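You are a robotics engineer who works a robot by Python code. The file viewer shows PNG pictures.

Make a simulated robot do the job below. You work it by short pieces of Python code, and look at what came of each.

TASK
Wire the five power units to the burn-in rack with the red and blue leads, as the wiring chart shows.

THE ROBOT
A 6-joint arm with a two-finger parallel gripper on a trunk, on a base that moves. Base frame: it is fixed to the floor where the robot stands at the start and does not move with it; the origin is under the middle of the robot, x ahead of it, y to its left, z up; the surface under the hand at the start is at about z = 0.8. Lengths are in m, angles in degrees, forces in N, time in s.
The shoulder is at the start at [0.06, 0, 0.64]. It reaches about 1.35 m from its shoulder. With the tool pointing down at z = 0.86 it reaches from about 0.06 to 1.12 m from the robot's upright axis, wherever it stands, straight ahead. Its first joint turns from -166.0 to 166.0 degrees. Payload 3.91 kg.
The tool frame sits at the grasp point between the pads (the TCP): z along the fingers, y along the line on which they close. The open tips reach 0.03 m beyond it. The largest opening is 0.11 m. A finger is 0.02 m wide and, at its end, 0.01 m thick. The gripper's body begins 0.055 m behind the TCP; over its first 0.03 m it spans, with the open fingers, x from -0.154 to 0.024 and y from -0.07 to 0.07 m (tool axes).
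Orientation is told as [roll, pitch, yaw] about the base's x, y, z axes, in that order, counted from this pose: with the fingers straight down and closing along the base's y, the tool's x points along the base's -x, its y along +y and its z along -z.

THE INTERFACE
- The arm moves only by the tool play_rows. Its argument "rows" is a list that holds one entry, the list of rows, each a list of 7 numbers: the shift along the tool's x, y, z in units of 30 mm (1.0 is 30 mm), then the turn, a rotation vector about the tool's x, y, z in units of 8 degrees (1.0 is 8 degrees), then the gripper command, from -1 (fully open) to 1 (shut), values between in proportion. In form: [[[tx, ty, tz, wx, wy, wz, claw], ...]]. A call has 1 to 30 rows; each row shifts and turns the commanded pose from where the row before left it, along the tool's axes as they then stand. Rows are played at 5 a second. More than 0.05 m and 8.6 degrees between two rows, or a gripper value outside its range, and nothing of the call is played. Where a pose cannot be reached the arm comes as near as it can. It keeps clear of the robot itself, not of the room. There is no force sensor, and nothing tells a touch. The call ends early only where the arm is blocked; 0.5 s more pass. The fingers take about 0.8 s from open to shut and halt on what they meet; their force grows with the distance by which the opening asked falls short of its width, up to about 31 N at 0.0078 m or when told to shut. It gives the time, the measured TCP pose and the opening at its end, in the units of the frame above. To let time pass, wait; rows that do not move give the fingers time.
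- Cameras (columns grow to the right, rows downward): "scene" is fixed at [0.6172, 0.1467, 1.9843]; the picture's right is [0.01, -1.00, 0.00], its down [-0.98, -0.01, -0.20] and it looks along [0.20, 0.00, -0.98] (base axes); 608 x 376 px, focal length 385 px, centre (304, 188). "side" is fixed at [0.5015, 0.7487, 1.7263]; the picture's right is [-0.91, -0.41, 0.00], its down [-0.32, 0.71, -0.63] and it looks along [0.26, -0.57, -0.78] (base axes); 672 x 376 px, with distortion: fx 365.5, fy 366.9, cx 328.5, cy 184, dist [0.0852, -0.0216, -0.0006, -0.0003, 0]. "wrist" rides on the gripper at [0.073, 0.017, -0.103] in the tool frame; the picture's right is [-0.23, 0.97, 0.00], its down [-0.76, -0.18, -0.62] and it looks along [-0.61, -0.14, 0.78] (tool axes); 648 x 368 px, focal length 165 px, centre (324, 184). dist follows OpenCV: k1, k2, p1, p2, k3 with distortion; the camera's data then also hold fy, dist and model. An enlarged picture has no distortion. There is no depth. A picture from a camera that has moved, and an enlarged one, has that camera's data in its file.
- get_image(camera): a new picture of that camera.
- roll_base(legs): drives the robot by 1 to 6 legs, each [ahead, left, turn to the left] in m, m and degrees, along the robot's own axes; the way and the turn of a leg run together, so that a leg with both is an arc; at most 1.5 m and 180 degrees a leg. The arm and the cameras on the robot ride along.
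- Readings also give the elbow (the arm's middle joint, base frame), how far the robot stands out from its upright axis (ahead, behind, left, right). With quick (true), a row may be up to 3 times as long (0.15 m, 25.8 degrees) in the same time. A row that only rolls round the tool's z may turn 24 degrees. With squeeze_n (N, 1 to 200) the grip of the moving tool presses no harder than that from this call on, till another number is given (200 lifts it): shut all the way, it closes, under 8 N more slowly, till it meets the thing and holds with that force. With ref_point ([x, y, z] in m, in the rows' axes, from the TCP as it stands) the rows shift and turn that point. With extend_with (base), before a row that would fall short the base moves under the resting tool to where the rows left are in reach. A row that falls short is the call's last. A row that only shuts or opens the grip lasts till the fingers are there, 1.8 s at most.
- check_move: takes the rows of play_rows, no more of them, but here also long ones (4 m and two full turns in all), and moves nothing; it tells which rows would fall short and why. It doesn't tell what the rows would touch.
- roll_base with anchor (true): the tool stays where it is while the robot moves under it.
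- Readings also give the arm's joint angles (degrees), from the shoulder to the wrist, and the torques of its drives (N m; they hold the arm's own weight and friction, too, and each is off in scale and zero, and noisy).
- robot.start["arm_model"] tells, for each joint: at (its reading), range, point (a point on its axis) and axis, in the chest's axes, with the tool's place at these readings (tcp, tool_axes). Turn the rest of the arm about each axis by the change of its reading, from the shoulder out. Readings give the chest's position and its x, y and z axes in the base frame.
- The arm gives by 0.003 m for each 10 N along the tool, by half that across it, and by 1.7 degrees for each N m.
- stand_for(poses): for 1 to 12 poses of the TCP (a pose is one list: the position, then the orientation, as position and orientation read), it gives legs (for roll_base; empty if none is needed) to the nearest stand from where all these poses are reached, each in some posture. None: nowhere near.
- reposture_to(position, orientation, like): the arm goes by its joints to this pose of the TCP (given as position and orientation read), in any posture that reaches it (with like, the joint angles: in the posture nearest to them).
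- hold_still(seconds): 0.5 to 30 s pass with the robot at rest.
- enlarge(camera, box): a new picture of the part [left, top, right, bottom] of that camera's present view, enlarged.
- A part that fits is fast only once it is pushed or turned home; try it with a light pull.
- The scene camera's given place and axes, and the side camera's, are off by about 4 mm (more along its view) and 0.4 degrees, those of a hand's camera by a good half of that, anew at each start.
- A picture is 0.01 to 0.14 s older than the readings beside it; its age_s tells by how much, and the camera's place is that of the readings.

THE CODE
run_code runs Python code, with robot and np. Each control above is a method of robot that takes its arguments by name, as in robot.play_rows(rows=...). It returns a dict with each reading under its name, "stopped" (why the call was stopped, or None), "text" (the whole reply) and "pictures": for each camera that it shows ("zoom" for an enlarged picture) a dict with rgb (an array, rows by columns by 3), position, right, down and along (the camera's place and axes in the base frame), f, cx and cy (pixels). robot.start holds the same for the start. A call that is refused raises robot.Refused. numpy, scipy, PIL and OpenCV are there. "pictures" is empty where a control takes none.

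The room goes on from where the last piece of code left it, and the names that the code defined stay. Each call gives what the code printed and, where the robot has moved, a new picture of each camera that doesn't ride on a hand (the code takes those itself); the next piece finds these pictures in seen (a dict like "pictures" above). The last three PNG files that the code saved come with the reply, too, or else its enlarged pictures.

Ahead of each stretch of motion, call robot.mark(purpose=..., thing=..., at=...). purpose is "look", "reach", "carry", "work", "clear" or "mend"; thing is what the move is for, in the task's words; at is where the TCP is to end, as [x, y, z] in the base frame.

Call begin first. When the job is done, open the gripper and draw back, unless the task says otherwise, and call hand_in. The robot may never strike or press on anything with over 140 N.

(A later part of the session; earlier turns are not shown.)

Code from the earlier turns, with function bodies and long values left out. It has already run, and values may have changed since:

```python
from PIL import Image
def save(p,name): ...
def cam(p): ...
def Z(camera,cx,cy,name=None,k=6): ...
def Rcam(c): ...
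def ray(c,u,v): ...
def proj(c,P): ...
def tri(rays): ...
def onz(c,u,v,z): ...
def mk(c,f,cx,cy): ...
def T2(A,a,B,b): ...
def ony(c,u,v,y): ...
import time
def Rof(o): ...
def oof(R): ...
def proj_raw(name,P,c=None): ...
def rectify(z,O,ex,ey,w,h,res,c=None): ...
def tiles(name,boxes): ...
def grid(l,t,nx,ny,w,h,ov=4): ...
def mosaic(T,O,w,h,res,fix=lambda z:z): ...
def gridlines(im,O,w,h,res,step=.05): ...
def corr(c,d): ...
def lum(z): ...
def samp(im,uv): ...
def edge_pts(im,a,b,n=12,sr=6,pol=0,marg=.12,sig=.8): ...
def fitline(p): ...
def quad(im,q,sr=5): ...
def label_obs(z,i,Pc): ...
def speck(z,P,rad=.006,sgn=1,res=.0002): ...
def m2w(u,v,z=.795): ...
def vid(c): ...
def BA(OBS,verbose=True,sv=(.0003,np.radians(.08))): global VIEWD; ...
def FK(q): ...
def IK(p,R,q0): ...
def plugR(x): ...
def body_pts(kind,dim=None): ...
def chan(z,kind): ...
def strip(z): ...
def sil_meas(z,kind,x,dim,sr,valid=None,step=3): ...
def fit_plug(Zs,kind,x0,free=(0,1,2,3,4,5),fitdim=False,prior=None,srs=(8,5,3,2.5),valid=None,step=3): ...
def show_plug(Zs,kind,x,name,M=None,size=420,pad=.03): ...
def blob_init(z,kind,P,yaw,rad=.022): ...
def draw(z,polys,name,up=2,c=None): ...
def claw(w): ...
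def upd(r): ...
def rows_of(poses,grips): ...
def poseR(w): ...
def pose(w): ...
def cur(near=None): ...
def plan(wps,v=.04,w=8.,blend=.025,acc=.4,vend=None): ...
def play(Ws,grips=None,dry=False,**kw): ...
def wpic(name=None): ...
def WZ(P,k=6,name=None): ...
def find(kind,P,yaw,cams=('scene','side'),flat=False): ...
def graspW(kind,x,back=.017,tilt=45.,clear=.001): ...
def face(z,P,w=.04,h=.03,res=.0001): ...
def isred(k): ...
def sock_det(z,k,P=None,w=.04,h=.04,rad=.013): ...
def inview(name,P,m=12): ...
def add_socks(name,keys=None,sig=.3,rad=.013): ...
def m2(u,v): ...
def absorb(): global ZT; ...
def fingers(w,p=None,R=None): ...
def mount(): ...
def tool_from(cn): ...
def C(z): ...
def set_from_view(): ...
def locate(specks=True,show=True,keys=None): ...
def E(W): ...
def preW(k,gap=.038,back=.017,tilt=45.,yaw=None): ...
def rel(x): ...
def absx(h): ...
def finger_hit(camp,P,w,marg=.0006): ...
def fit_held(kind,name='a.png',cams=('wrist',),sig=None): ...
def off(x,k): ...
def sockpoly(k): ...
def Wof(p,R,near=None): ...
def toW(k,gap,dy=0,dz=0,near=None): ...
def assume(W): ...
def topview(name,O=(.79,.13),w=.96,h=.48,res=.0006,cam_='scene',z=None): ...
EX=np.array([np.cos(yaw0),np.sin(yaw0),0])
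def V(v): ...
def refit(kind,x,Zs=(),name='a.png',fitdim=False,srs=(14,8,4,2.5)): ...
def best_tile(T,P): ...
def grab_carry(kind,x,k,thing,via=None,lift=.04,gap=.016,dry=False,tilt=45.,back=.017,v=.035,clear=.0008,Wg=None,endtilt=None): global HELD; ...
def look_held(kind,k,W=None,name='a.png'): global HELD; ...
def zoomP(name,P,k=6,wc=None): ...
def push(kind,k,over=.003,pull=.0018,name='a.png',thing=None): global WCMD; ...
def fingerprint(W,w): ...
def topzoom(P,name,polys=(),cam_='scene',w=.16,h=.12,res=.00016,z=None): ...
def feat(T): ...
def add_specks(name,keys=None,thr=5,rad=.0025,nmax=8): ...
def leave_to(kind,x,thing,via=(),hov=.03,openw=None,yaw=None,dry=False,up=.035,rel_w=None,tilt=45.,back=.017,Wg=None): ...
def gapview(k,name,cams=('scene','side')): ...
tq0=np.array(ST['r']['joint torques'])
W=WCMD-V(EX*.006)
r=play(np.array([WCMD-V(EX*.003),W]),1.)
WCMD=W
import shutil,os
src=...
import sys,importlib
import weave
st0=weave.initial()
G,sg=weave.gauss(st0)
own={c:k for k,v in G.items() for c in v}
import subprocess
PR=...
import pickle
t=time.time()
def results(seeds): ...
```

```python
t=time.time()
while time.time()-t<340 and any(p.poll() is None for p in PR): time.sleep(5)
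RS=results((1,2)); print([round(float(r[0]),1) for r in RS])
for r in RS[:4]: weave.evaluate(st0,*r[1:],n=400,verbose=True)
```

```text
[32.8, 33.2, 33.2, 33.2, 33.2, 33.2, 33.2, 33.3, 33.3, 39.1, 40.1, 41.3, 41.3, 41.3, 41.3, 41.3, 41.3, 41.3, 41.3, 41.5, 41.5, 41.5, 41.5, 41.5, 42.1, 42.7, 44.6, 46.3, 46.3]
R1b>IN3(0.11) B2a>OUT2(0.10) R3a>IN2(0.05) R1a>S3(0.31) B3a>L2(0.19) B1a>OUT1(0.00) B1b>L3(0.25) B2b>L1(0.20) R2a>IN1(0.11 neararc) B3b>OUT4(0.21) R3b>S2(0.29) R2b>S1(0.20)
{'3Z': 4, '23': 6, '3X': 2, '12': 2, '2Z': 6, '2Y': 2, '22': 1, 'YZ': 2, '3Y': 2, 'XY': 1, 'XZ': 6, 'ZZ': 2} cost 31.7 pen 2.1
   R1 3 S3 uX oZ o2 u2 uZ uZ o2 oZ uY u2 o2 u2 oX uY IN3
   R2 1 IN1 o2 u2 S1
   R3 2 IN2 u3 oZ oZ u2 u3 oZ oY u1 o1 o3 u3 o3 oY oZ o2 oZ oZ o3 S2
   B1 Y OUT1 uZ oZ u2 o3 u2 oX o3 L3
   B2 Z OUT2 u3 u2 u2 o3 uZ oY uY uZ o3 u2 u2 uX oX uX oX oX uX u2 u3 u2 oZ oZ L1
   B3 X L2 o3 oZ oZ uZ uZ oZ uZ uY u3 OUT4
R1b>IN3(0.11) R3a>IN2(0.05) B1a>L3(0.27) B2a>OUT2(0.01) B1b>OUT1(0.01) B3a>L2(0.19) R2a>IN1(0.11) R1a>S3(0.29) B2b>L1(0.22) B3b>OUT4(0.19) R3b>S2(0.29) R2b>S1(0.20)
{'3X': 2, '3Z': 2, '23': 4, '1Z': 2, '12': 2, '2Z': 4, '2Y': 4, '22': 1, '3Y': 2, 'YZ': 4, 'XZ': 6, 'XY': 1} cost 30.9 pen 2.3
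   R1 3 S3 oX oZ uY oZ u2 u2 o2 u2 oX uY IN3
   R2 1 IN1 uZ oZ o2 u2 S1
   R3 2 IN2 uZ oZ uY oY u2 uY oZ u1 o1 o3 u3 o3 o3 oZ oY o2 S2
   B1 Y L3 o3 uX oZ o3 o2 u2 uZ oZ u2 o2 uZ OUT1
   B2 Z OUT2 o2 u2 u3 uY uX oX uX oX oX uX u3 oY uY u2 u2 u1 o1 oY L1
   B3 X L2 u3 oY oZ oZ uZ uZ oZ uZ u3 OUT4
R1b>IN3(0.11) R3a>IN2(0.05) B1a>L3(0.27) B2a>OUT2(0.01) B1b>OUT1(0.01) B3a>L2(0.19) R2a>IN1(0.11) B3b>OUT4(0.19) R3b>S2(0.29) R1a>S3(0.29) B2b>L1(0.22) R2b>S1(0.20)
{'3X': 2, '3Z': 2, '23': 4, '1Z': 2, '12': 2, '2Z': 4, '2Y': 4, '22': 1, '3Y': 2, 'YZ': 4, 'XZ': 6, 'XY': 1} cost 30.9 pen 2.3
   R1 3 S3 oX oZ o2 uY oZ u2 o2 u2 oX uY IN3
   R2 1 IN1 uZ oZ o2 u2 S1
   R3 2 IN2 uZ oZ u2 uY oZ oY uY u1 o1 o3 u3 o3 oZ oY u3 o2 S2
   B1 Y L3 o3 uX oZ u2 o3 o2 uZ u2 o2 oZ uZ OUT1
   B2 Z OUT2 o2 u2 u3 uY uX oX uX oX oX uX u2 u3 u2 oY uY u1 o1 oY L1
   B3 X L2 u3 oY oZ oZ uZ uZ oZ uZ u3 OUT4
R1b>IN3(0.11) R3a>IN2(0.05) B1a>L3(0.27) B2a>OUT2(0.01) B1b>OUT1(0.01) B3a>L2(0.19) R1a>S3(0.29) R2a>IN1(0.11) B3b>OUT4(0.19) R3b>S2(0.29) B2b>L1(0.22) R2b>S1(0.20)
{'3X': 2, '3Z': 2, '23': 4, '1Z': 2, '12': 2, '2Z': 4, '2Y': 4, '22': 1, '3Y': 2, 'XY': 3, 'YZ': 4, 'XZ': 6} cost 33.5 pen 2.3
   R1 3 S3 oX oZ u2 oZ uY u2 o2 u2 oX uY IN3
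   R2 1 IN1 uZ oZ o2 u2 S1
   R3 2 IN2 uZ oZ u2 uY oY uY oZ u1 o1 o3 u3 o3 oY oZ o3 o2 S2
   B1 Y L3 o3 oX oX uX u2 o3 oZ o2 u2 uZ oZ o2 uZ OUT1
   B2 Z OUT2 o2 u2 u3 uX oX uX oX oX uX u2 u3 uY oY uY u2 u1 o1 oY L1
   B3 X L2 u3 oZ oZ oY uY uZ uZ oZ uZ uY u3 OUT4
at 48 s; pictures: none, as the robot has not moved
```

```python
src2=r'''
from weave import *
def pivot(st,k,end):
    p,s=st[0][k],st[1][k]; und=[x[3] for x in st[2] if x[2]==k]; mid=(s[0]+s[-1])/2
    if end==0: c=max(min(und+[mid])-.0025,s[0]+1e-4); gone=c-s[0]
    else: c=min(max(und+[mid])+.0025,s[-1]-1e-4); gone=s[-1]-c
    return c,at(p,s,c),gone
def aside(st,k,end,th,ext=.02):
    P,S,X=dict(st[0]),dict(st[1]),st[2]; p,s=P[k],S[k]; c,q,gone=pivot(st,k,end)
    if end==0: keep=s>c; X=[x for x in X if not(x[0]==k and x[1]<c)]; old=np.r_[[q],p[keep]]; so=np.r_[c,s[keep]]
    else: keep=s<c; X=[x for x in X if not(x[0]==k and x[1]>c)]; old=np.r_[p[keep],[q]]; so=np.r_[s[keep],c]
    d=np.array([np.cos(th),np.sin(th)]); L=max(gone+ext,.06); new=np.array([q,q+d*(L-.044),q+d*L]); a=arc(new); sn=c-a if end==0 else c+a
    P[k],S[k]=old,so; pen=0; m=(new[1]+new[2])/2
    u=m@EX; v=m@EY
    pen+=max(0,.615-u)*200+max(0,u-.9)*200+max(0,v-.56)*100+max(0,.05-v)*100
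    for b in P:
        dd=segd(P[b],m)
        if dd<.022: pen+=3
        for i,uu,n,t,sg in inter(new,P[b]):
            sa=sn[i]+uu*(sn[i+1]-sn[i]); sb=S[b][n]+t*(S[b][n+1]-S[b][n])
            if b==k and abs(sa-sb)<1e-6: continue
            X.append((k,sa,b,sb,sg*(-1 if end==0 else 1)))
        for e2 in(0,1):
            if (b,e2)==(k,end): continue
            w=(P[b][0]+P[b][1])/2 if e2==0 else (P[b][-1]+P[b][-2])/2
            if segd(new,w)<.026: pen+=3
    if end==0: P[k],S[k]=np.r_[new[:0:-1],old],np.r_[sn[:0:-1],so]
    else: P[k],S[k]=np.r_[old,new[1:]],np.r_[so,sn[1:]]
    return (P,S,X),pen,new
def ncross(st,n=25):
    G,sg=gauss(st); G=simplify(G,sg,n); return sum(map(len,G.values()))//2,G
def beam(st0,depth,width,tag):
    B=[(ncross(st0,100)[0],[],st0)]; print(B[0][0],flush=True); hist=[]
    for d in range(depth):
        N=[]
        for c,seq,st in B:
            for k in st[0]:
                for e in(0,1):
                    if seq and seq[-1][:2]==(k,e): continue
                    seen=set()
                    for th in np.arange(0,360,7.5):
                        s2,pen,_=aside(st,k,e,np.radians(th))
                        if pen>0: continue
                        key=tuple(sorted((x[0],x[2]) for x in s2[2]))
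                        if key in seen or len(s2[2])>len(st[2])+2: continue
                        seen.add(key); N.append((ncross(s2,12)[0]+.3*len(s2[2]),seq+[(k,e,th)],s2,key))
        N.sort(key=lambda x:x[0]); B=[]; seen=set()
        for c,seq,st,key in N:
            if key in seen: continue
            seen.add(key); B.append((c,seq,st))
            if len(B)>=width: break
        hist.append(B); pickle.dump(hist,open(tag,'wb'))
        print(d+1,[(ncross(b[2],100)[0],len(b[2][2])) for b in B[:6]],' '.join('%s%s@%d'%(k,'ab'[e],t) for k,e,t in B[0][1]),flush=True)
if __name__=='__main__': beam(initial(),14,int(sys.argv[1]),'beam%s.pkl'%sys.argv[1])
'''
open('weave2.py','w').write(src2)
ENV=dict(os.environ,OMP_NUM_THREADS='1',OPENBLAS_NUM_THREADS='1')
PR=[subprocess.Popen([sys.executable,'weave2.py',str(w)],env=ENV,stdout=open('beam%d.txt'%w,'w'),stderr=subprocess.STDOUT) for w in(20,80)]
def wait(secs,all_=True):
    t=time.time()
    while time.time()-t<secs and (any if all_ else all)(p.poll() is None for p in PR): time.sleep(3)
wait(400,False); print(open('beam20.txt').read(),open('beam80.txt').read())
```

```text
30
1 [(28, 39), (30, 42), (30, 40), (30, 40), (30, 41), (31, 43)] R3a@135
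2 [(27, 37), (27, 37), (28, 38), (27, 39), (29, 40), (27, 37)] R1b@307 R3a@135
3 [(27, 36), (26, 38), (28, 35), (26, 36), (27, 37), (27, 37)] R3a@135 B3b@232 B3a@142
4 [(27, 32), (26, 37), (28, 34), (26, 34), (27, 34), (26, 36)] R3a@135 B3b@232 R1b@315 B3a@352
5 [(25, 35), (27, 32), (26, 37), (27, 34), (26, 34), (26, 34)] R3a@135 B3b@232 R1b@315 R2a@330 B3a@180
6 [(26, 33), (25, 33), (25, 35), (26, 35), (25, 35), (26, 35)] R3a@135 B3b@232 B3a@187 R1b@315 R2a@300 B3a@315
7 [(25, 31), (24, 35), (24, 36), (25, 33), (25, 33), (25, 31)] R3a@135 B3b@232 R1b@315 B3a@352 R2a@330 R1b@315 R2a@315
8 [(25, 33), (25, 34), (25, 34), (26, 31), (26, 31), (24, 35)] R3a@135 B3b@232 R1b@315 B3a@352 R2a@330 B2b@67 R1b@90 R2a@300
9 [(24, 33), (24, 32), (26, 32), (25, 32), (25, 33), (25, 33)] R3a@135 B3b@232 R1b@315 B3a@352 R2a@330 B2b@67 R1b@90 R2a@255 B3a@285
10 [(24, 33), (24, 34), (23, 34), (24, 32), (24, 32), (24, 32)] R3a@135 B3b@232 R1b@315 B3a@352 R2a@330 B2b@67 R1b@90 R2a@255 B3a@285 B1a@60
11 [(25, 31), (24, 33), (23, 33), (24, 30), (23, 34), (23, 34)] R3a@135 B3b@232 R1b@315 R3b@232 R2b@247 B3b@255 B3a@352 R2a@240 R1b@300 R2a@307 B3a@307
12 [(22, 32), (22, 33), (23, 34), (23, 31), (22, 35), (23, 33)] R3a@135 B3b@232 R1b@315 B3a@352 R2a@330 B2b@67 R1b@90 R2a@255 B1a@60 B2a@97 B2b@97 B3a@285
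13 [(21, 35), (23, 31), (23, 32), (23, 33), (23, 33), (22, 33)] R3a@135 B3b@232 R1b@315 R3b@232 R2b@247 B3b@255 B3a@352 R2a@240 R1b@300 R2a@307 B3a@307 R3a@315 R1b@105
14 [(20, 33), (20, 33), (21, 35), (21, 34), (22, 31), (22, 31)] R3a@135 B3b@232 R1b@315 R3b@232 R2b@247 B3b@255 B3a@352 R2a@240 R1b@300 R2a@307 B3a@307 R3a@315 R1b@105 R3a@240
 32
1 [(30, 40), (30, 42), (27, 39), (31, 43), (29, 43), (32, 42)] R1b@307
2 [(27, 37), (28, 39), (28, 41), (28, 40), (28, 40), (31, 40)] R1b@307 R3a@337
3 [(27, 34), (26, 36), (26, 36), (27, 38), (26, 38), (27, 35)] R3a@135 B3a@300 B3b@232
4 [(26, 32), (25, 37), (27, 34), (26, 34), (26, 36), (26, 36)] R3a@135 B3b@232 R1b@315 B3a@352
at 48 s; pictures: none, as the robot has not moved
```

```python
for p in PR: p.kill()
z=zoomP('side',[.78,0.0,.81]); Image.fromarray(z['rgb']).resize((1344,756),Image.BICUBIC).save('a.png')
wpic('b.png');
```

```text
at 48 s; pictures: a.png, b.png
```

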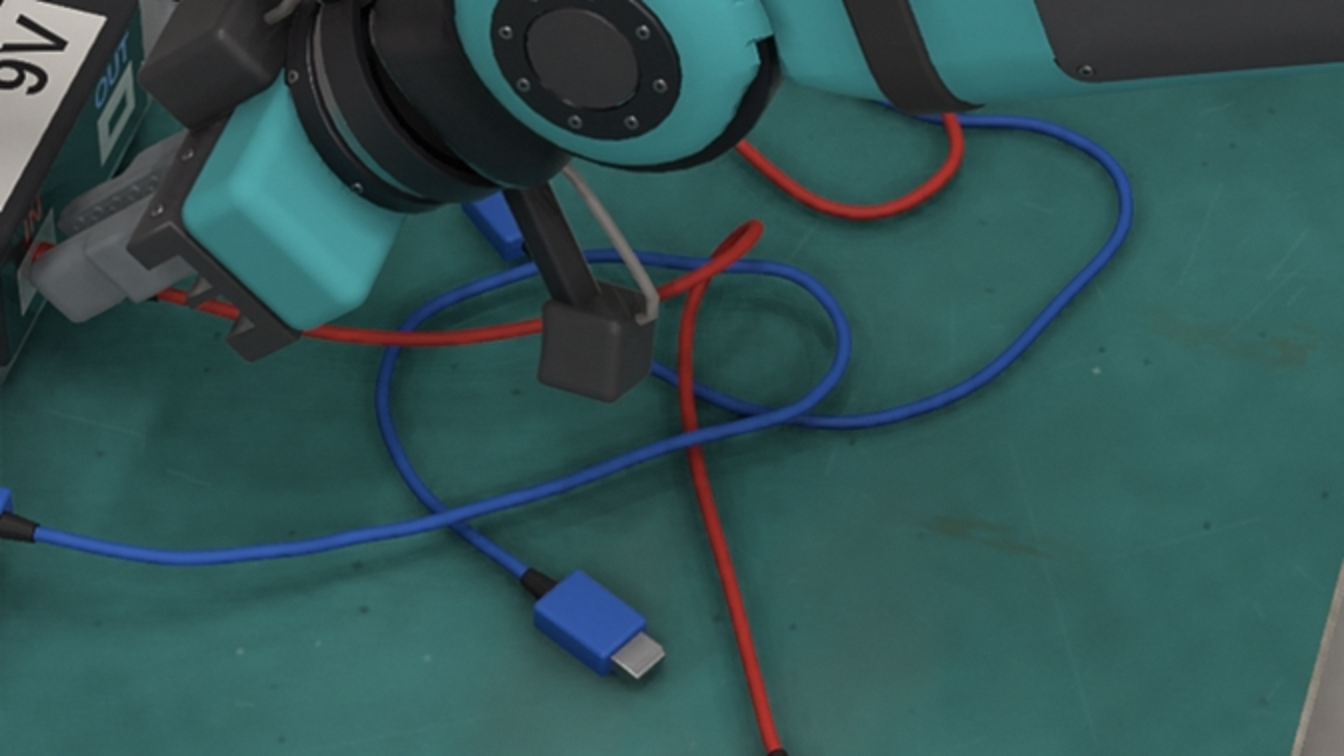

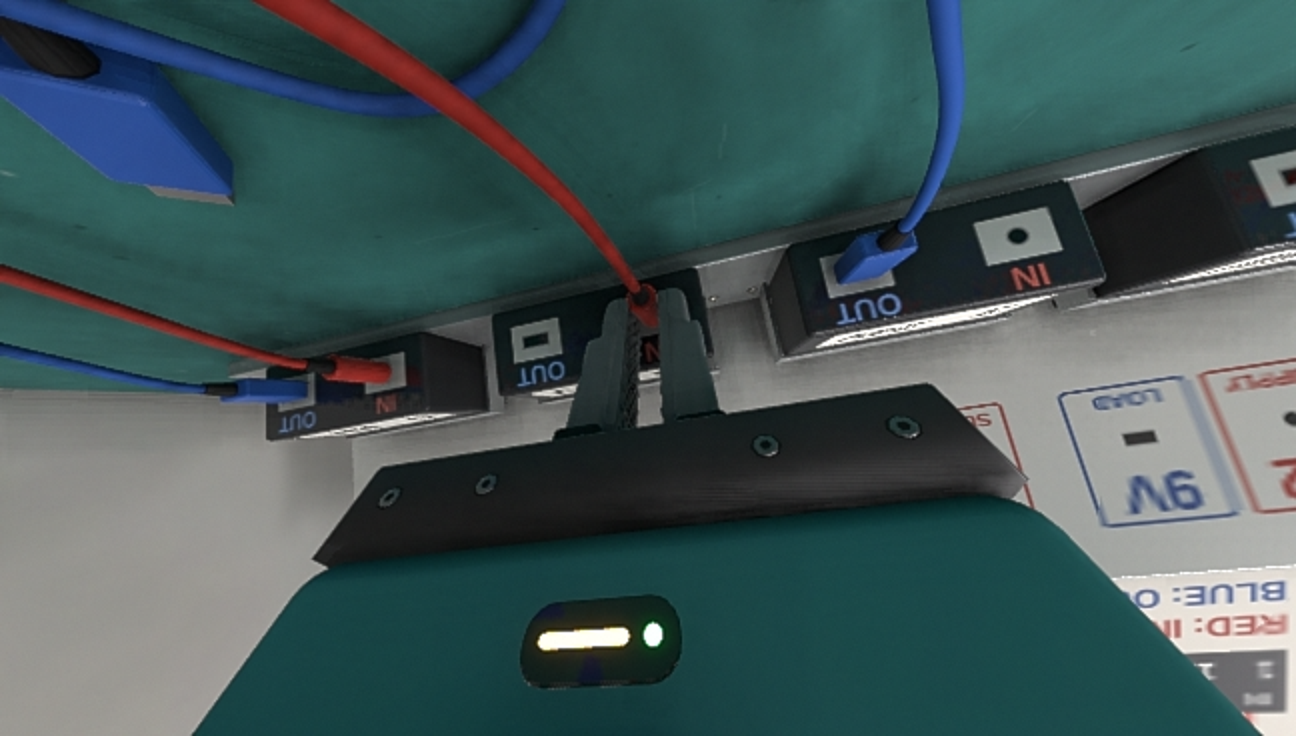

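```python
fs=sorted([f for f in os.listdir('.') if f.endswith('_zoom.png')],key=lambda f:int(f.split('_')[0])); print(len(fs),fs[-3:])
ims=[]
for f in fs[430:]:
    I=Image.open(f)
    if I.size==(608,376) or I.size[1]==376 and I.size[0]<640: ims.append((f,I.info))
print([f for f,_ in ims]); print(ims[0][1])
```

```text
0 []
[]
Traceback (most recent call last):
  File "code49", line 6, in <module>
    print([f for f,_ in ims]); print(ims[0][1])
                                     ~~~^^^
IndexError: list index out of range
at 48 s; pictures: none, as the robot has not moved
```

```python
src3=r'''
from weave import *
from weave2 import ncross
import itertools
def sub(st,rm): return ({k:v for k,v in st[0].items() if k not in rm},{k:v for k,v in st[1].items() if k not in rm},[x for x in st[2] if x[0] not in rm and x[2] not in rm])
def sa(st0,iters,fixed={},ends=None,done=(),roles=('123','XYZ')):
    ks=list(st0[0]); role={}
    for col,rl in zip('RB',roles):
        av=[r for r in rl if r not in [v[0] for v in fixed.values()]]; random.shuffle(av)
        for k in ks:
            if k[0]==col: role[k]=fixed[k][0] if k in fixed else av.pop()
    flip={k:(fixed[k][1] if k in fixed else random.randint(0,1)) for k in ks}
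    order=list(ends or [(k,e) for k in ks for e in(0,1)]); random.shuffle(order); n=len(order); c=evaluate(st0,role,flip,order,25,done=done); best=(c,role,flip,order); fr=[k for k in ks if k not in fixed]
    for i in range(iters):
        T=2.5*(1-i/iters)+.2; r2,f2,o2=dict(role),dict(flip),list(order); u=random.random()
        if u<.2 and fr:
            a=random.choice(fr); new=random.choice([r for r in roles[a[0]=='B'] if r not in [v[0] for v in fixed.values()]])
            for b in fr:
                if r2[b]==new: r2[b]=r2[a]
            r2[a]=new
        elif u<.4 and fr:
            k=random.choice(fr); f2[k]^=1
            if random.random()<.5: o2=[(a,1-e) if a==k else (a,e) for a,e in o2]
        else: x=o2.pop(random.randrange(n)); o2.insert(random.randrange(n),x)
        c2=evaluate(st0,r2,f2,o2,25,done=done)
        if c2<c or random.random()<np.exp((c-c2)/T):
            c,role,flip,order=c2,r2,f2,o2
            if c<best[0]: best=(c,role,flip,order)
    return best
if __name__=='__main__':
    st=initial(); subs=[c for n in(1,2,3) for c in itertools.combinations(st[0],n)][int(sys.argv[1])::2]; out={}
    for rm in subs:
        s=sub(st,rm); b=min((sa(s,500) for _ in range(4-len(rm)//2)),key=lambda r:r[0]); out[rm]=b
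        print(rm,'heap',ncross(s,200)[0],'final',round(b[0],1),flush=True); pickle.dump(out,open('sub%s.pkl'%sys.argv[1],'wb'))
'''
open('weave3.py','w').write(src3)
PR=[subprocess.Popen([sys.executable,'weave3.py',str(w)],env=ENV,stdout=open('sub%d.txt'%w,'w'),stderr=subprocess.STDOUT) for w in(0,1)]
wait(400); print(''.join(sorted(open('sub0.txt').readlines()+open('sub1.txt').readlines(),key=lambda l:(l.count("'"),float(l.split()[-1])))))
```

```text
('R1',) heap 16 final 8.2
('R3',) heap 14 final 15.5
('B2',) heap 18 final 17.2
('B3',) heap 18 final 21.1
('R2',) heap 22 final 24.5
('B1',) heap 24 final 25.6
('R1', 'B2') heap 8 final 0
('R3', 'B2') heap 4 final 1.0
('R1', 'B1') heap 10 final 1.3
('R1', 'B3') heap 6 final 2.8
('R3', 'B3') heap 6 final 4.1
('R3', 'B1') heap 10 final 4.2
('R1', 'R2') heap 14 final 5.1
('R1', 'R3') heap 10 final 5.4
('B2', 'B3') heap 12 final 9.6
('R2', 'B2') heap 8 final 10.0
('B1', 'B3') heap 12 final 10.0
('R2', 'B1') heap 16 final 12.0
('B1', 'B2') heap 16 final 12.0
('R2', 'B3') heap 12 final 12.4
('R2', 'R3') heap 12 final 12.5
('R1', 'R3', 'B2') heap 2 final 0
('R1', 'B1', 'B2') heap 6 final 0
('R1', 'B2', 'B3') heap 2 final 0
('R2', 'R3', 'B2') heap 2 final 0
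('R3', 'B1', 'B3') heap 2 final 0
('R1', 'R2', 'B2') heap 2 final 0
('R1', 'R3', 'B1') heap 6 final 0
('R1', 'B1', 'B3') heap 0 final 0
('R3', 'B1', 'B2') heap 4 final 0
('R3', 'B2', 'B3') heap 0 final 0
('R1', 'R2', 'B3') heap 6 final 1.3
('R1', 'R3', 'B3') heap 4 final 1.3
('R2', 'R3', 'B3') heap 6 final 1.3
('R1', 'R2', 'B1') heap 8 final 1.4
('R2', 'B1', 'B3') heap 6 final 3.4
('R2', 'R3', 'B1') heap 8 final 4.2
('R2', 'B1', 'B2') heap 6 final 4.4
('R2', 'B2', 'B3') heap 6 final 4.8
('R1', 'R2', 'R3') heap 8 final 5.1
('B1', 'B2', 'B3') heap 10 final 14.0
at 48 s; pictures: none, as the robot has not moved
```

```python
src4=r'''
import numpy as np, pickle, sys, time
import scipy.sparse as sp, scipy.linalg as sl
from scipy.sparse.linalg import splu
from scipy.spatial.distance import cdist
from scipy.interpolate import PchipInterpolator
import weave
from weave import EX,EY,LAT
EX3=np.r_[EX,0];EY3=np.r_[EY,0];EZ=np.array([0,0,1.]); RC=.00185
def sock(k): return EX3*(.95 if k[0] in 'IO' else 1.025)+EY3*LAT[k]+EZ*(.03 if k[0] in 'IO' else .13)
class Sim:
    def __init__(s,st,mu=.6,mut=.8,EI=1e-4,wp=.3,seg=.016,rb=.003):
        P,S,X=st; s.mu,s.mut=mu,mut; x=[];s.idx={};E=[];L0=[];R=[];B=[];W=[]
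        # heights from the crossing table
        lev={}
        for i,c in enumerate(X): lev[(i,0)]=1.;lev[(i,1)]=0.
        for k in P:
            a,b=S[k][1],S[k][-2]; n=int(round((b-a)/seg)); t=np.r_[a-.030,a-.016,np.linspace(a,b,n+1),b+.016,b+.030]
            p=np.array([weave.at(P[k],S[k],u) for u in t]); i0=len(x); s.idx[k]=np.arange(i0,i0+len(t)); x+=list(np.c_[p,np.full(len(t),.004)])
            l=np.linalg.norm(np.diff(p,axis=0),axis=1); rp=.0059
            E+=[(i0+i,i0+i+1) for i in range(len(l))]; L0+=list(l); R+=[rp,rb]+[RC]*n+[rb,rp]
            for i in range(1,len(l)): B.append((i0+i-1,i0+i,i0+i+1,l[i-1],l[i],EI*(100 if i in(1,len(l)-1) else 1.5 if i in(2,len(l)-2) else 1)))
            w=np.r_[l,0]/2+np.r_[0,l]/2; w[:2]=wp/2; w[-2:]=wp/2; W+=list(w)
        s.x=np.array(x);s.E=np.array(E);s.L0=np.array(L0);s.R=np.array(R);s.W=np.array(W);n=s.n=len(x)
        s.Rn=np.zeros(n); np.maximum.at(s.Rn,s.E[:,0],s.R); np.maximum.at(s.Rn,s.E[:,1],s.R)
        K=np.zeros((n,n))
        for i,j,k,a,b,ei in B:
            v=np.zeros(n); v[i]=1/a; v[j]=-1/a-1/b; v[k]=1/b; K+=np.outer(v,v)*ei*2/(a+b)
        s.Kb=sp.csr_matrix(K); s.Kb3=sp.kron(s.Kb,sp.eye(3)).tocsc(); s.fix={}; s.v=np.zeros((n,3)); s.lead=np.zeros(n,int); s.names=list(P)
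        for i,k in enumerate(P): s.lead[s.idx[k]]=i
        m=len(E); I,J=np.meshgrid(np.arange(m),np.arange(m),indexing='ij'); s.ok=(J>I)&((s.lead[s.E[I,0]]!=s.lead[s.E[J,0]])|(J-I>2)); s.F={}
        # solve heights so that every crossing is kept
        rows=[]
        for a in range(len(P)):
            for b in range(a+1,len(P)):
                ia,ib=s.idx[s.names[a]],s.idx[s.names[b]]
                for i,u,j,t,sg in weave.inter(s.x[ia,:2],s.x[ib,:2]):
                    q=s.x[ia[i],:2]*(1-u)+s.x[ia[i+1],:2]*u
                    c=min([c for c in X if {c[0],c[2]}=={s.names[a],s.names[b]}],key=lambda c:np.linalg.norm(weave.at(P[c[0]],S[c[0]],c[1])-q))
                    r=np.zeros(n); r[ia[i]]=1-u; r[ia[i+1]]=u; r[ib[j]]=-(1-t); r[ib[j+1]]=-t; rows.append(r*(1 if c[0]==s.names[a] else -1))
        A=np.array(rows); z=s.x[:,2].copy()
        from scipy.optimize import minimize
        def f(z):
            z=z*1e-3; g=np.minimum(A@z-.0042,0); h=np.minimum(z-s.Rn,0); return (.5*z@K@z+s.W@z+1e4*(g@g+h@h))*1e3,K@z+s.W+2e4*(A.T@g+h)
        s.x[:,2]=minimize(f,z*1e3,jac=True,method='L-BFGS-B',options=dict(maxiter=5000)).x*1e-3
    def contacts(s,x):
        a=x[s.E[:,0]];d=x[s.E[:,1]]-a;m=a+d/2; h=s.L0/2+s.R
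        I,J=np.nonzero((cdist(m,m)<h[:,None]+h[None]+.001)&s.ok)
        d1,d2,r=d[I],d[J],a[I]-a[J]; A=(d1*d1).sum(1);e=(d2*d2).sum(1);f=(d2*r).sum(1);c=(d1*r).sum(1);b=(d1*d2).sum(1)
        u=np.clip((b*f-c*e)/np.maximum(A*e-b*b,1e-14),0,1); t=np.clip((b*u+f)/e,0,1); u=np.clip((b*t-c)/A,0,1)
        w=r+d1*u[:,None]-d2*t[:,None]; D=np.linalg.norm(w,axis=1); g=s.R[I]+s.R[J]+.0003-D; k=g>0
        return np.c_[s.E[I[k]],s.E[J[k]]],np.c_[1-u[k],u[k],t[k]-1,-t[k]],w[k]/D[k,None],g[k]
    def step(s,its=2):
        x0=s.x; x=x0+s.v*.9; n=s.n; I3=np.eye(3); kc=3e6
        for i,p in s.fix.items(): x[i]=p
        for it in range(its):
            G=s.Kb@x; G[:,2]+=s.W; dx=x-x0; cv=60*np.maximum(s.W,.016); G+=cv[:,None]*dx; D=cv[:,None,None]*I3
            d=x[s.E[:,1]]-x[s.E[:,0]]; l=np.linalg.norm(d,axis=1); t=d/l[:,None]; ks=1.5e4; T=ks*(l-s.L0); f=T[:,None]*t
            np.add.at(G,s.E[:,1],f); np.add.at(G,s.E[:,0],-f); tt=t[:,:,None]*t[:,None]; Hs=ks*tt+(np.maximum(T,0)/l)[:,None,None]*(I3-tt); s.T=T
            u=x@EX3; gl=[(s.Rn+.0003-x[:,2],np.tile(EZ,(n,1)))]
            top=np.where(u>.95-s.Rn,.059+s.Rn-x[:,2],-1); side=u-.95+s.Rn; gl.append((np.where(top>0,np.minimum(top,side),-1),np.where((top<side)[:,None],EZ,-EX3))); gl.append((u-1.025+s.Rn,np.tile(-EX3,(n,1))))
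            for g,nn in gl:
                g=np.maximum(g,0); N=kc*g*g; NN=nn[:,:,None]*nn[:,None]; ut=dx-nn*(dx*nn).sum(1)[:,None]; kf=s.mut*np.minimum(N,5)/np.maximum(np.linalg.norm(ut,axis=1),2e-5)
                G+=-N[:,None]*nn+kf[:,None]*ut; D=D+(2*kc*g)[:,None,None]*NN+kf[:,None,None]*(I3-NN)
            ids,w,nn,g=s.contacts(x); N=kc*g*g; NN=nn[:,:,None]*nn[:,None]; ur=(w[:,:,None]*dx[ids]).sum(1); ut=ur-nn*(ur*nn).sum(1)[:,None]; kf=s.mu*np.minimum(N,20)/np.maximum(np.linalg.norm(ut,axis=1),2e-5)
            f=-N[:,None]*nn+kf[:,None]*ut; Hc=(2*kc*g)[:,None,None]*NN+kf[:,None,None]*(I3-NN); np.add.at(G,ids,w[:,:,None]*f[:,None])
            fx=list(s.fix); s.G=G.copy(); G[fx]=0; D[fx]+=1e9*I3
            bi=np.r_[np.arange(n),s.E[:,0],s.E[:,1],s.E[:,0],s.E[:,1],np.repeat(ids,4,1).ravel()]; bj=np.r_[np.arange(n),s.E[:,0],s.E[:,1],s.E[:,1],s.E[:,0],np.tile(ids,4).ravel()]
            Hb=np.concatenate([D,Hs,Hs,-Hs,-Hs,((w[:,:,None]*w[:,None]).reshape(-1,16)[:,:,None,None]*Hc[:,None]).reshape(-1,3,3)])
            r=(bi[:,None,None]*3+np.arange(3)[None,:,None]+np.zeros((1,1,3),int)).ravel(); c=(bj[:,None,None]*3+np.arange(3)[None,None,:]+np.zeros((1,3,1),int)).ravel()
            H=sp.csc_matrix((Hb.ravel(),(r,c)),shape=(3*n,3*n))+s.Kb3
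            p=-splu(H,permc_spec='MMD_AT_PLUS_A',diag_pivot_thresh=0,options=dict(SymmetricMode=True)).solve(G.ravel()).reshape(n,3)
            m=np.linalg.norm(p,axis=1).max(); x=x+p*min(1,.0004/m)
        v=x-x0; m=np.linalg.norm(v,axis=1); s.v=v*np.minimum(1,.0008/np.maximum(m,1e-9))[:,None]; s.x=x
    def ends(s,k,e): return s.idx[k][:3] if e==0 else s.idx[k][::-1][:3]
    def pose(s,k,e):
        i=s.ends(k,e); d=s.x[i[0]]-s.x[i[2]]; return np.r_[s.x[i[0]],np.arctan2(d[1],d[0])]
    def go(s,k,e,wps,sp_=.0005,rec=None):
        i=s.ends(k,e); c=s.pose(k,e)
        for w in wps:
            w=np.array(w,float); n=int(max(np.linalg.norm(w[:3]-c[:3]),abs(w[3]-c[3])*.03)/sp_)+1
            for j in range(n):
                q=c+(w-c)*(j+1)/n; d=np.array([np.cos(q[3]),np.sin(q[3]),0])
                for ii,o in zip(i,(0,.014,.030)): s.fix[ii]=q[:3]-d*o
                s.step()
                if rec is not None and j%20==0: rec.append((s.x.copy(),np.linalg.norm(s.G[i].sum(0))))
            c=w
    def free(s,k,e):
        for i in s.ends(k,e): s.fix.pop(i,None)
    def rest(s,n):
        for _ in range(n): s.step()
    def state(s):
        P={k:s.x[i,:2] for k,i in s.idx.items()}; S={k:weave.arc(p) for k,p in P.items()}; X=[]
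        for ia,a in enumerate(s.names):
            for b in s.names[ia:]:
                for i,u,j,t,sg in weave.inter(P[a],P[b]):
                    if a==b and j<=i+1: continue
                    za=s.x[s.idx[a][i],2]*(1-u)+s.x[s.idx[a][i+1],2]*u; zb=s.x[s.idx[b][j],2]*(1-t)+s.x[s.idx[b][j+1],2]*t
                    sa=S[a][i]+u*(S[a][i+1]-S[a][i]); sb=S[b][j]+t*(S[b][j+1]-S[b][j]); X.append((a,sa,b,sb,sg) if za>zb else (b,sb,a,sa,-sg))
        return P,S,X
COL={'R1':(255,40,40),'R2':(255,150,0),'R3':(230,0,200),'B1':(40,90,255),'B2':(0,220,255),'B3':(150,255,150),'R4':(255,255,0),'R5':(255,200,200),'B4':(200,200,255),'B5':(255,255,255)}
def render(s,x,res=.0016,side=False,y0=.62,w=.62):
    from PIL import Image,ImageDraw
    I=Image.new('RGB',(int(w/res),int((.55 if side else .5)/res)),(40,60,55)); d=ImageDraw.Draw(I); S=[]
    for (i,j),r in zip(s.E,s.R):
        for t in range(3): S.append((x[i]+(x[j]-x[i])*t/3,x[i]+(x[j]-x[i])*(t+1)/3,r,COL[s.names[s.lead[i]]]))
    f=(lambda p:((y0-p[1])/res,(.54-p[2])/res)) if side else (lambda p:((y0-p[1])/res,(1.04-p[0])/res))
    if not side:
        for u in(.95,.582): d.line([f(EX3*u+EY3*.6),f(EX3*u-EY3*.5)],fill=(120,120,120))
    for a,b,r,c in sorted(S,key=lambda q:-q[0][0]-q[1][0] if side else q[0][2]+q[1][2]): d.line([f(a),f(b)],fill=c,width=max(2,int(round(2*r/res))))
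    return np.array(I)
if __name__=='__main__':
    import copy
    for job in sys.argv[1:]:
        k,e,mu,tx,ty,h=job.split(','); e=int(e); t0=time.time(); s=Sim(weave.initial(),mu=float(mu),EI=6e-5); s.rest(30); rec=[]
        c=s.pose(k,e); s.go(k,e,[c+[0,0,.05,0],[float(tx),float(ty),float(h),c[3]]],rec=rec); s.rest(60); rec.append((s.x.copy(),0))
        pickle.dump((s.__dict__,rec),open('sim_%s.pkl'%job,'wb')); o=s.lead!=s.names.index(k)
        print(job,'max force %.2f'%np.percentile([r[1] for r in rec],95),'max lift of others %.3f'%max(r[0][o,2].max() for r in rec),'at end %.3f'%s.x[o,2].max(),'time %d'%(time.time()-t0),flush=True)
'''
open('rod.py','w').write(src4)
def launch(script,jobs):
    global PR
    PR=[subprocess.Popen([sys.executable,script]+jobs[i::2],env=ENV,stdout=open('log%d.txt'%i,'w'),stderr=subprocess.STDOUT) for i in(0,1)]
def logs(): print(open('log0.txt').read()+open('log1.txt').read())
launch('rod.py',['R1,0,0.5,0.76,0.35,0.52','R1,1,0.5,0.76,0.33,0.52']); wait(300); logs()
import rod
def load(job):
    d,rec=pickle.load(open('sim_%s.pkl'%job,'rb')); s=rod.Sim.__new__(rod.Sim); s.__dict__=d; return s,rec
def sheet(jobs,name,fr=(0,.4,.6,.8,1)):
    rows=[]
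    for j in jobs:
        s,rec=load(j); ii=[int(f*(len(rec)-1)) for f in fr]
        rows.append(np.concatenate([rod.render(s,rec[i][0],res=.002,side=True) for i in ii],1)); rows.append(np.concatenate([rod.render(s,rec[i][0],res=.002) for i in ii],1))
    Image.fromarray(np.concatenate(rows,0)).save(name)
sheet(['R1,0,0.5,0.76,0.35,0.52','R1,1,0.5,0.76,0.33,0.52'],'a.png')
```

```text
R1,0,0.5,0.76,0.35,0.52 max force 2.87 max lift of others 0.086 at end 0.022 time 10
R1,1,0.5,0.76,0.33,0.52 max force 2.87 max lift of others 0.088 at end 0.014 time 10
at 48 s; pictures: a.png
```

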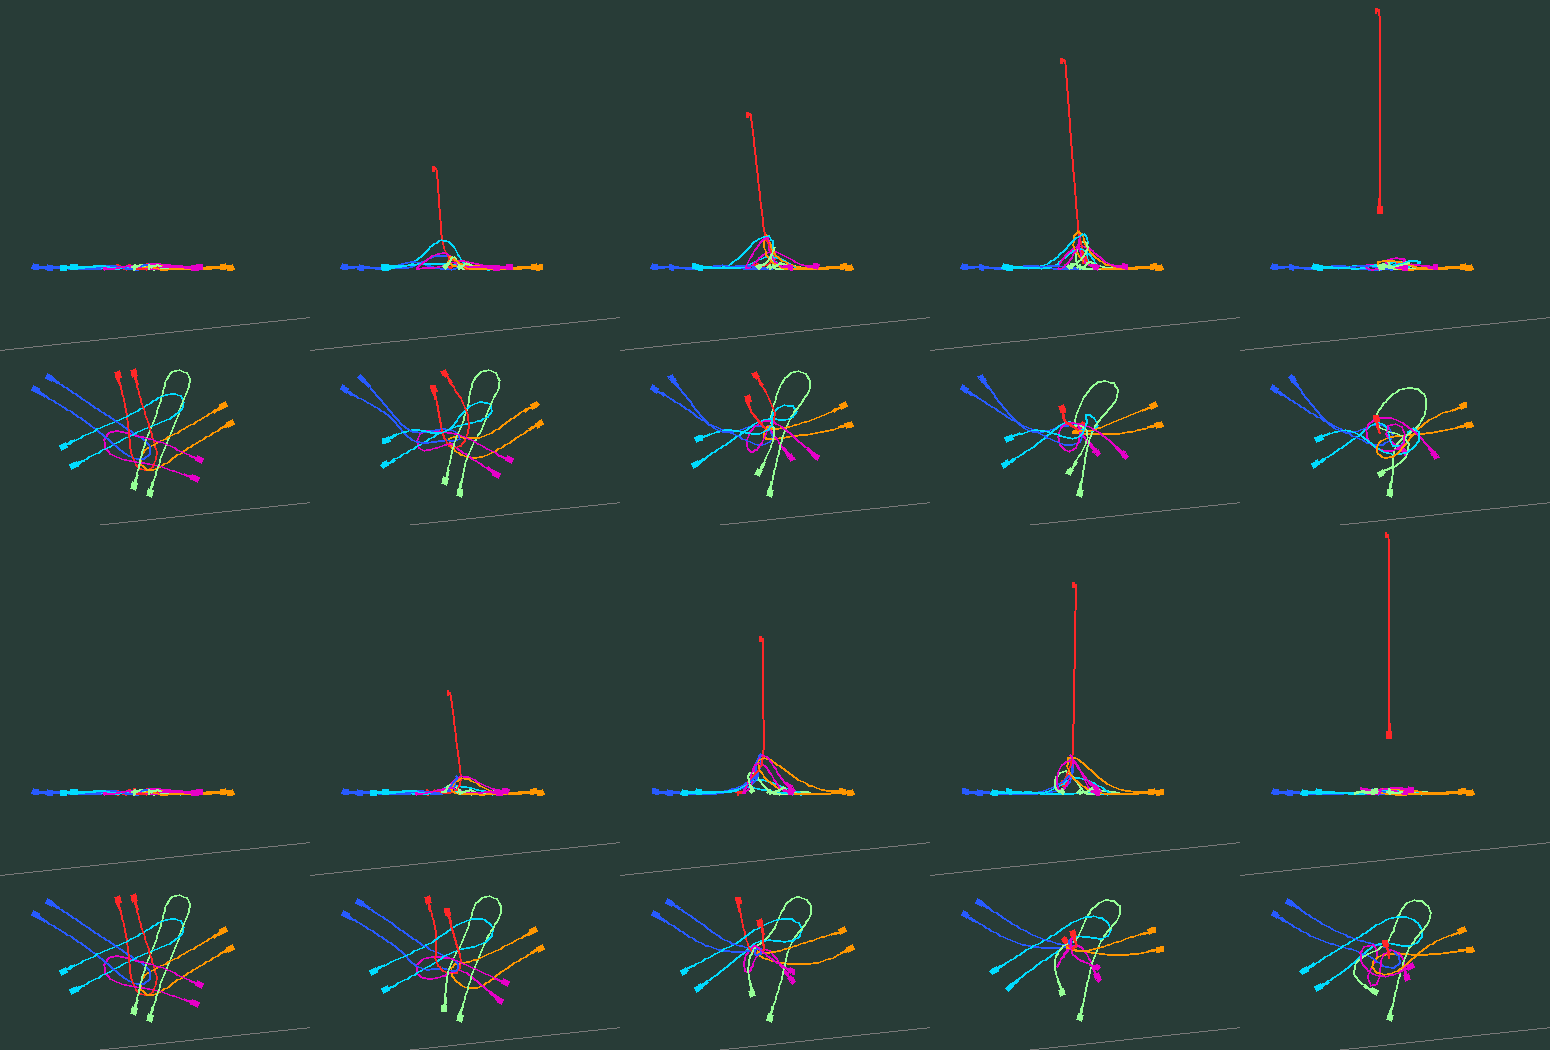

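```python
src5=r'''
from rod import *
from weave2 import ncross
from weave3 import sub
def covered(s,skip=()):
    out=[]
    for k in s.names:
        for e in(0,1):
            if k in skip: continue
            i=s.ends(k,e)
            if i[0] in s.fix: continue
            c=(s.x[i[0]]+s.x[i[1]])/2; dm=1
            for k2 in s.names:
                if k2 in skip: continue
                p=s.x[s.idx[k2],:2]
                if k2==k: p=p[5:] if e==0 else p[:-5]
                dm=min(dm,weave.segd(p,c[:2]))
            if dm<.016: out.append(k+'ab'[e])
    return out
if __name__=='__main__':
    for job in sys.argv[1:]:
        k,e,mu,wp,tx,ty=job.split(','); e=int(e); s=Sim(weave.initial(),mu=float(mu),mut=max(.8,float(mu)),EI=8e-5,wp=float(wp),rb=.0022); s.rest(30); rec=[]
        c=s.pose(k,e); s.go(k,e,[c+[0,0,.05,0],[float(tx),float(ty),.54 if k[0]=='R' else .65,c[3]]],rec=rec); s.rest(100); rec.append((s.x.copy(),0))
        pickle.dump((s.__dict__,rec),open('sim_%s.pkl'%job,'wb')); o=s.lead!=s.names.index(k)
        print(job,'F %.1f'%np.percentile([r[1] for r in rec],95),'lift %.2f'%max(r[0][o,2].max() for r in rec),'end %.2f'%s.x[o,2].max(),'cross',ncross(sub(s.state(),[k]),200)[0],'covered',covered(s,[k]),flush=True)
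'''
open('rod2.py','w').write(src5)
jobs=['%s,%d,%s,0.72,0.34'%(k,e,m) for k in('R1','R2','R3','B1','B2','B3') for e in(0,1) for m in('0.4,0.3','1.0,0.3','0.7,0.15')]
launch('rod2.py',jobs); wait(420); print(''.join(sorted(open('log0.txt').readlines()+open('log1.txt').readlines())))
```

```text
B1,0,0.4,0.3,0.72,0.34 F 2.0 lift 0.07 end 0.01 cross 28 covered ['B2b']
B1,0,0.7,0.15,0.72,0.34 F 1.9 lift 0.09 end 0.02 cross 24 covered ['B2b']
B1,0,1.0,0.3,0.72,0.34 F 3.4 lift 0.14 end 0.01 cross 24 covered ['R3a', 'B2b']
B1,1,0.4,0.3,0.72,0.34 F 2.3 lift 0.08 end 0.01 cross 24 covered ['R3a', 'B2a']
B1,1,0.7,0.15,0.72,0.34 F 2.9 lift 0.13 end 0.01 cross 25 covered ['R3a', 'B2a', 'B2b']
B1,1,1.0,0.3,0.72,0.34 F 3.8 lift 0.13 end 0.02 cross 31 covered ['R1a', 'R3a', 'B2a', 'B2b']
B2,0,0.4,0.3,0.72,0.34 F 2.2 lift 0.08 end 0.04 cross 18 covered []
B2,0,0.7,0.15,0.72,0.34 F 2.8 lift 0.12 end 0.04 cross 19 covered ['R1a', 'R1b', 'R3a']
B2,0,1.0,0.3,0.72,0.34 F 4.4 lift 0.16 end 0.16 cross 32 covered ['R1a', 'R1b', 'R3a', 'R3b', 'B1a', 'B3a', 'B3b']
B2,1,0.4,0.3,0.72,0.34 F 3.0 lift 0.09 end 0.01 cross 22 covered ['R1a']
B2,1,0.7,0.15,0.72,0.34 F 2.7 lift 0.10 end 0.01 cross 20 covered ['R1a']
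B2,1,1.0,0.3,0.72,0.34 F 4.8 lift 0.18 end 0.04 cross 29 covered ['R1a', 'R1b', 'B1a']
B3,0,0.4,0.3,0.72,0.34 F 2.4 lift 0.08 end 0.01 cross 18 covered []
B3,0,0.7,0.15,0.72,0.34 F 2.3 lift 0.12 end 0.02 cross 19 covered ['R3a', 'R3b']
B3,0,1.0,0.3,0.72,0.34 F 3.5 lift 0.16 end 0.16 cross 18 covered ['R2a', 'R3a', 'R3b']
B3,1,0.4,0.3,0.72,0.34 F 2.9 lift 0.07 end 0.01 cross 18 covered ['R3a']
B3,1,0.7,0.15,0.72,0.34 F 2.8 lift 0.10 end 0.02 cross 17 covered ['R3a']
B3,1,1.0,0.3,0.72,0.34 F 4.1 lift 0.16 end 0.16 cross 35 covered ['R1b', 'R3a', 'R3b']
R1,0,0.4,0.3,0.72,0.34 F 2.6 lift 0.08 end 0.03 cross 28 covered ['R3b', 'B3a']
R1,0,0.7,0.15,0.72,0.34 F 2.6 lift 0.10 end 0.03 cross 35 covered ['R3a', 'R3b', 'B2a', 'B3a']
R1,0,1.0,0.3,0.72,0.34 F 4.0 lift 0.15 end 0.05 cross 28 covered ['R3b', 'B2a', 'B3a', 'B3b']
R1,1,0.4,0.3,0.72,0.34 F 2.9 lift 0.08 end 0.01 cross 16 covered ['R3a']
R1,1,0.7,0.15,0.72,0.34 F 2.7 lift 0.10 end 0.04 cross 23 covered ['R3a', 'R3b']
R1,1,1.0,0.3,0.72,0.34 F 4.8 lift 0.16 end 0.16 cross 19 covered ['R3a', 'R3b', 'B2b', 'B3a']
R2,0,0.4,0.3,0.72,0.34 F 2.8 lift 0.07 end 0.01 cross 22 covered ['R3a']
R2,0,0.7,0.15,0.72,0.34 F 2.9 lift 0.14 end 0.02 cross 24 covered ['R3a', 'R3b', 'B3a']
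R2,0,1.0,0.3,0.72,0.34 F 3.7 lift 0.15 end 0.13 cross 22 covered ['R3a', 'R3b', 'B3a']
R2,1,0.4,0.3,0.72,0.34 F 2.7 lift 0.08 end 0.02 cross 29 covered ['R3a', 'R3b']
R2,1,0.7,0.15,0.72,0.34 F 2.8 lift 0.16 end 0.09 cross 35 covered ['R1b', 'R3a', 'R3b', 'B3b']
R2,1,1.0,0.3,0.72,0.34 F 4.0 lift 0.20 end 0.20 cross 36 covered ['R1b', 'R3b', 'B3b']
R3,0,0.4,0.3,0.72,0.34 F 2.3 lift 0.09 end 0.01 cross 14 covered []
R3,0,0.7,0.15,0.72,0.34 F 2.3 lift 0.12 end 0.04 cross 14 covered ['B3a']
R3,0,1.0,0.3,0.72,0.34 F 3.9 lift 0.16 end 0.12 cross 18 covered ['R1a', 'R2b', 'B3a']
R3,1,0.4,0.3,0.72,0.34 F 2.6 lift 0.10 end 0.02 cross 22 covered ['B3a', 'B3b']
R3,1,0.7,0.15,0.72,0.34 F 3.8 lift 0.16 end 0.03 cross 23 covered ['B3a', 'B3b']
R3,1,1.0,0.3,0.72,0.34 F 5.4 lift 0.19 end 0.19 cross 26 covered ['R1a', 'R1b', 'R2a', 'B3a', 'B3b']
at 48 s; pictures: none, as the robot has not moved
```

```python
src6=r'''
from rod2 import *
YW=weave.YW
def wrap(a,ref): return (a-ref+np.pi)%(2*np.pi)-np.pi+ref
def insert(s,k,e,so,rec,via=()):
    P=sock(so)-EX3*.005; c=s.pose(k,e); y=wrap(YW,c[3])
    s.go(k,e,[np.r_[v,y] for v in via]+[np.r_[P-EX3*.045+EZ*.02,y],np.r_[P-EX3*.02,y],np.r_[P,y]],sp_=.0006,rec=rec)
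def direct(s,k,e,so,rec):
    c=s.pose(k,e); s.go(k,e,[c+[0,0,.05,0]],sp_=.0006,rec=rec); insert(s,k,e,so,rec)
def extract(s,k,e,so,T,rec,at=None):
    c=s.pose(k,e); L=s.L0[s.lead[s.E[:,0]]==s.names.index(k)].sum(); fr=[i for n in s.names for i in s.idx[n] if not(s.idx[n][0] in s.fix and s.idx[n][-1] in s.fix)]
    m=np.median(s.x[fr],0) if at is None else at; y=wrap(YW,c[3])
    s.go(k,e,[c+[0,0,.05,0],[m[0],m[1],L+.08,y]],sp_=.0006,rec=rec); h=L+.08; o=s.lead!=s.names.index(k)
    while h<L+.3:
        s.rest(25); t=s.x[s.ends(k,1-e)]
        if cdist(t,s.x[o]).min()>.03: break
        h+=.05; s.go(k,e,[[m[0],m[1],h,y]],sp_=.0006,rec=rec)
    s.go(k,e,[[T[0],T[1],L+.04,y]],sp_=.0007,rec=rec); s.rest(100); s.go(k,e,[[T[0],T[1],L-.04,y]],sp_=.0007,rec=rec)
    insert(s,k,e,so,rec); return h-L
def run(s,seq,rec):
    out=[]; snaps=[]
    for a in seq.split():
        op,k,e,so=a[0],a[1:3],'ab'.index(a[3]),a[4:]; cv=covered(s); n0=len(rec); note=''
        if s.ends(k,e)[0] in s.fix: e=1-e
        if k+'ab'[e] in cv and s.ends(k,1-e)[0] not in s.fix and k+'ab'[1-e] not in cv: e=1-e; note='(swap)'
        if k+'ab'[e] in cv: note='(COVERED)'
        if op=='d': direct(s,k,e,so,rec)
        else:
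            P=sock(so); L=.27 if k[0]=='R' else .36; T=(.80,P[1]+L) if P[1]>.25 else (.64,P[1]-L*.4)
            note+='h%.2f'%extract(s,k,e,so,T,rec)
        s.rest(30); snaps.append(s.x.copy()); out.append('%s%s F%.0f'%(a,note,np.percentile([r[1] for r in rec[n0:]],97)))
    return out,snaps
if __name__=='__main__':
    for job in sys.argv[1:]:
        tag,mu,wp,seq=job.split('|'); s=Sim(weave.initial(),mu=float(mu),mut=max(.8,float(mu)),EI=8e-5,wp=float(wp),rb=.0022); s.rest(30); rec=[]
        out,snaps=run(s,seq,rec); pickle.dump((s.__dict__,[(x,0) for x in snaps]),open('sim_%s_%s.pkl'%(tag,mu),'wb'))
        print(tag,mu,' '.join(out),'cross',ncross(s.state(),200)[0],flush=True)
'''
open('rod3.py','w').write(src6)
SEQ={
'A':'xR1bIN2 dR1aS2 dB1aOUT1 dR2aIN3 xR3aIN1 dR3bS1 dB2aOUT2 dB3bOUT4 dR2bS3 dB1bL3 dB2bL1 dB3aL2',
'B':'dB1aOUT1 dR1bIN2 dR2aIN3 xR3aIN1 dR3bS1 dR1aS2 dR2bS3 dB1bL3 xB2aOUT2 dB2bL1 xB3aOUT4 dB3bL2',
'C':'dB1aOUT1 dR1bIN2 dR1aS2 dR2aIN3 dR2bS3 dB1bL3 xR3aIN1 dR3bS1 xB2aOUT2 dB2bL1 xB3aOUT4 dB3bL2',
'D':'xR3aIN3 dR3bS3 xB2aOUT1 dB2bL3 dR1aIN1 dR1bS1 dR2aIN2 dR2bS2 dB1aOUT2 dB1bL1 dB3bOUT4 dB3aL2',
'E':'xB1aOUT1 dB1bL3 xR3aIN1 dR3bS1 dR1bIN2 dR1aS2 dR2aIN3 dR2bS3 dB2aOUT2 dB2bL1 xB3aOUT4 dB3bL2',
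'F':'xR1bIN2 dR1aS2 xB1aOUT1 dB1bL3 dR2aIN3 dR2bS3 xR3aIN1 dR3bS1 dB2aOUT2 dB2bL1 dB3bOUT4 dB3aL2'}
launch('rod3.py',['%s|%s|%s'%(k,m,v) for k,v in SEQ.items() for m in('0.4|0.3','0.8|0.2')]); wait(700); print(''.join(sorted(open('log0.txt').readlines()+open('log1.txt').readlines())))
```

```text
A 0.4 xR1bIN2h0.08 F3 dR1aS2 F1 dB1aOUT1 F4 dR2aIN3 F1 xR3aIN1(swap)h0.08 F3 dR3bS1 F1 dB2aOUT2 F1 dB3bOUT4 F2 dR2bS3 F1 dB1bL3(COVERED) F1 dB2bL1 F3 dB3aL2 F1 cross 16
A 0.8 xR1bIN2h0.08 F3 dR1aS2 F1 dB1aOUT1 F3 dR2aIN3 F1 xR3aIN1(COVERED)h0.23 F13 dR3bS1 F1 dB2aOUT2 F3 dB3bOUT4 F3 dR2bS3(COVERED) F1 dB1bL3(COVERED) F6 dB2bL1 F1 dB3aL2(COVERED) F3 cross 7
B 0.4 dB1aOUT1 F3 dR1bIN2 F2 dR2aIN3 F1 xR3aIN1h0.08 F3 dR3bS1 F1 dR1aS2 F4 dR2bS3 F2 dB1bL3(COVERED) F2 xB2aOUT2h0.33 F56 dB2bL1 F1 xB3aOUT4h0.08 F3 dB3bL2 F1 cross 8
B 0.8 dB1aOUT1 F3 dR1bIN2 F2 dR2aIN3 F2 xR3aIN1h0.08 F4 dR3bS1 F1 dR1aS2(COVERED) F15 dR2bS3 F5 dB1bL3 F4 xB2aOUT2(swap)h0.33 F35 dB2bL1 F1 xB3aOUT4(COVERED)h0.08 F114 dB3bL2 F1 cross 6
C 0.4 dB1aOUT1 F3 dR1bIN2 F2 dR1aS2 F2 dR2aIN3 F1 dR2bS3 F2 dB1bL3 F1 xR3aIN1h0.18 F16 dR3bS1 F1 xB2aOUT2h0.33 F54 dB2bL1 F1 xB3aOUT4h0.08 F2 dB3bL2 F1 cross 2
C 0.8 dB1aOUT1 F3 dR1bIN2 F2 dR1aS2 F3 dR2aIN3 F1 dR2bS3 F3 dB1bL3 F1 xR3aIN1(swap)h0.33 F56 dR3bS1 F1 xB2aOUT2(swap)h0.33 F66 dB2bL1 F1 xB3aOUT4(swap)h0.13 F6 dB3bL2 F1 cross 4
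D 0.4 xR3aIN3h0.08 F3 dR3bS3 F2 xB2aOUT1h0.08 F3 dB2bL3 F1 dR1aIN1 F1 dR1bS1(COVERED) F1 dR2aIN2 F1 dR2bS2 F1 dB1aOUT2 F1 dB1bL1(COVERED) F2 dB3bOUT4 F1 dB3aL2 F3 cross 16
at 48 s; pictures: none, as the robot has not moved
```

```python
wait(600); print(''.join(sorted(open('log0.txt').readlines()+open('log1.txt').readlines())[6:]))
def sheet2(tags,name,ii,res=.0018):
    rows=[]
    for j in tags:
        s,rec=load(j); rows.append(np.concatenate([rod.render(s,rec[i][0],res=res,y0=.66,w=.7) for i in ii],1))
    Image.fromarray(np.concatenate(rows,0)).save(name)
sheet2(['D_0.4','D_0.8','F_0.4','F_0.8'],'a.png',(1,3,7,11))
```

```text
D 0.4 xR3aIN3h0.08 F3 dR3bS3 F2 xB2aOUT1h0.08 F3 dB2bL3 F1 dR1aIN1 F1 dR1bS1(COVERED) F1 dR2aIN2 F1 dR2bS2 F1 dB1aOUT2 F1 dB1bL1(COVERED) F2 dB3bOUT4 F1 dB3aL2 F3 cross 16
D 0.8 xR3aIN3h0.13 F4 dR3bS3 F1 xB2aOUT1h0.18 F4 dB2bL3 F1 dR1aIN1(COVERED) F3 dR1bS1(COVERED) F3 dR2aIN2 F2 dR2bS2 F3 dB1aOUT2(swap) F6 dB1bL1(COVERED) F23 dB3bOUT4(swap) F8 dB3aL2(COVERED) F32 cross 15
E 0.4 xB1aOUT1h0.08 F2 dB1bL3 F1 xR3aIN1(swap)h0.08 F3 dR3bS1 F1 dR1bIN2 F2 dR1aS2 F2 dR2aIN3 F1 dR2bS3 F1 dB2aOUT2 F2 dB2bL1(COVERED) F7 xB3aOUT4h0.08 F3 dB3bL2 F1 cross 7
E 0.8 xB1aOUT1h0.08 F2 dB1bL3 F1 xR3aIN1(swap)h0.13 F3 dR3bS1 F1 dR1bIN2 F24 dR1aS2(COVERED) F4 dR2aIN3 F1 dR2bS3 F1 dB2aOUT2(swap) F1 dB2bL1(COVERED) F63 xB3aOUT4h0.23 F12 dB3bL2 F1 cross 3
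F 0.4 xR1bIN2h0.08 F3 dR1aS2 F1 xB1aOUT1h0.08 F2 dB1bL3 F1 dR2aIN3 F1 dR2bS3 F1 xR3aIN1h0.08 F2 dR3bS1 F1 dB2aOUT2 F1 dB2bL1 F1 dB3bOUT4(swap) F2 dB3aL2 F1 cross 15
F 0.8 xR1bIN2h0.08 F3 dR1aS2 F1 xB1aOUT1h0.08 F2 dB1bL3 F1 dR2aIN3 F2 dR2bS3 F2 xR3aIN1(COVERED)h0.08 F3 dR3bS1 F1 dB2aOUT2 F2 dB2bL1 F2 dB3bOUT4(COVERED) F2 dB3aL2 F1 cross 9
at 48 s; pictures: a.png
```

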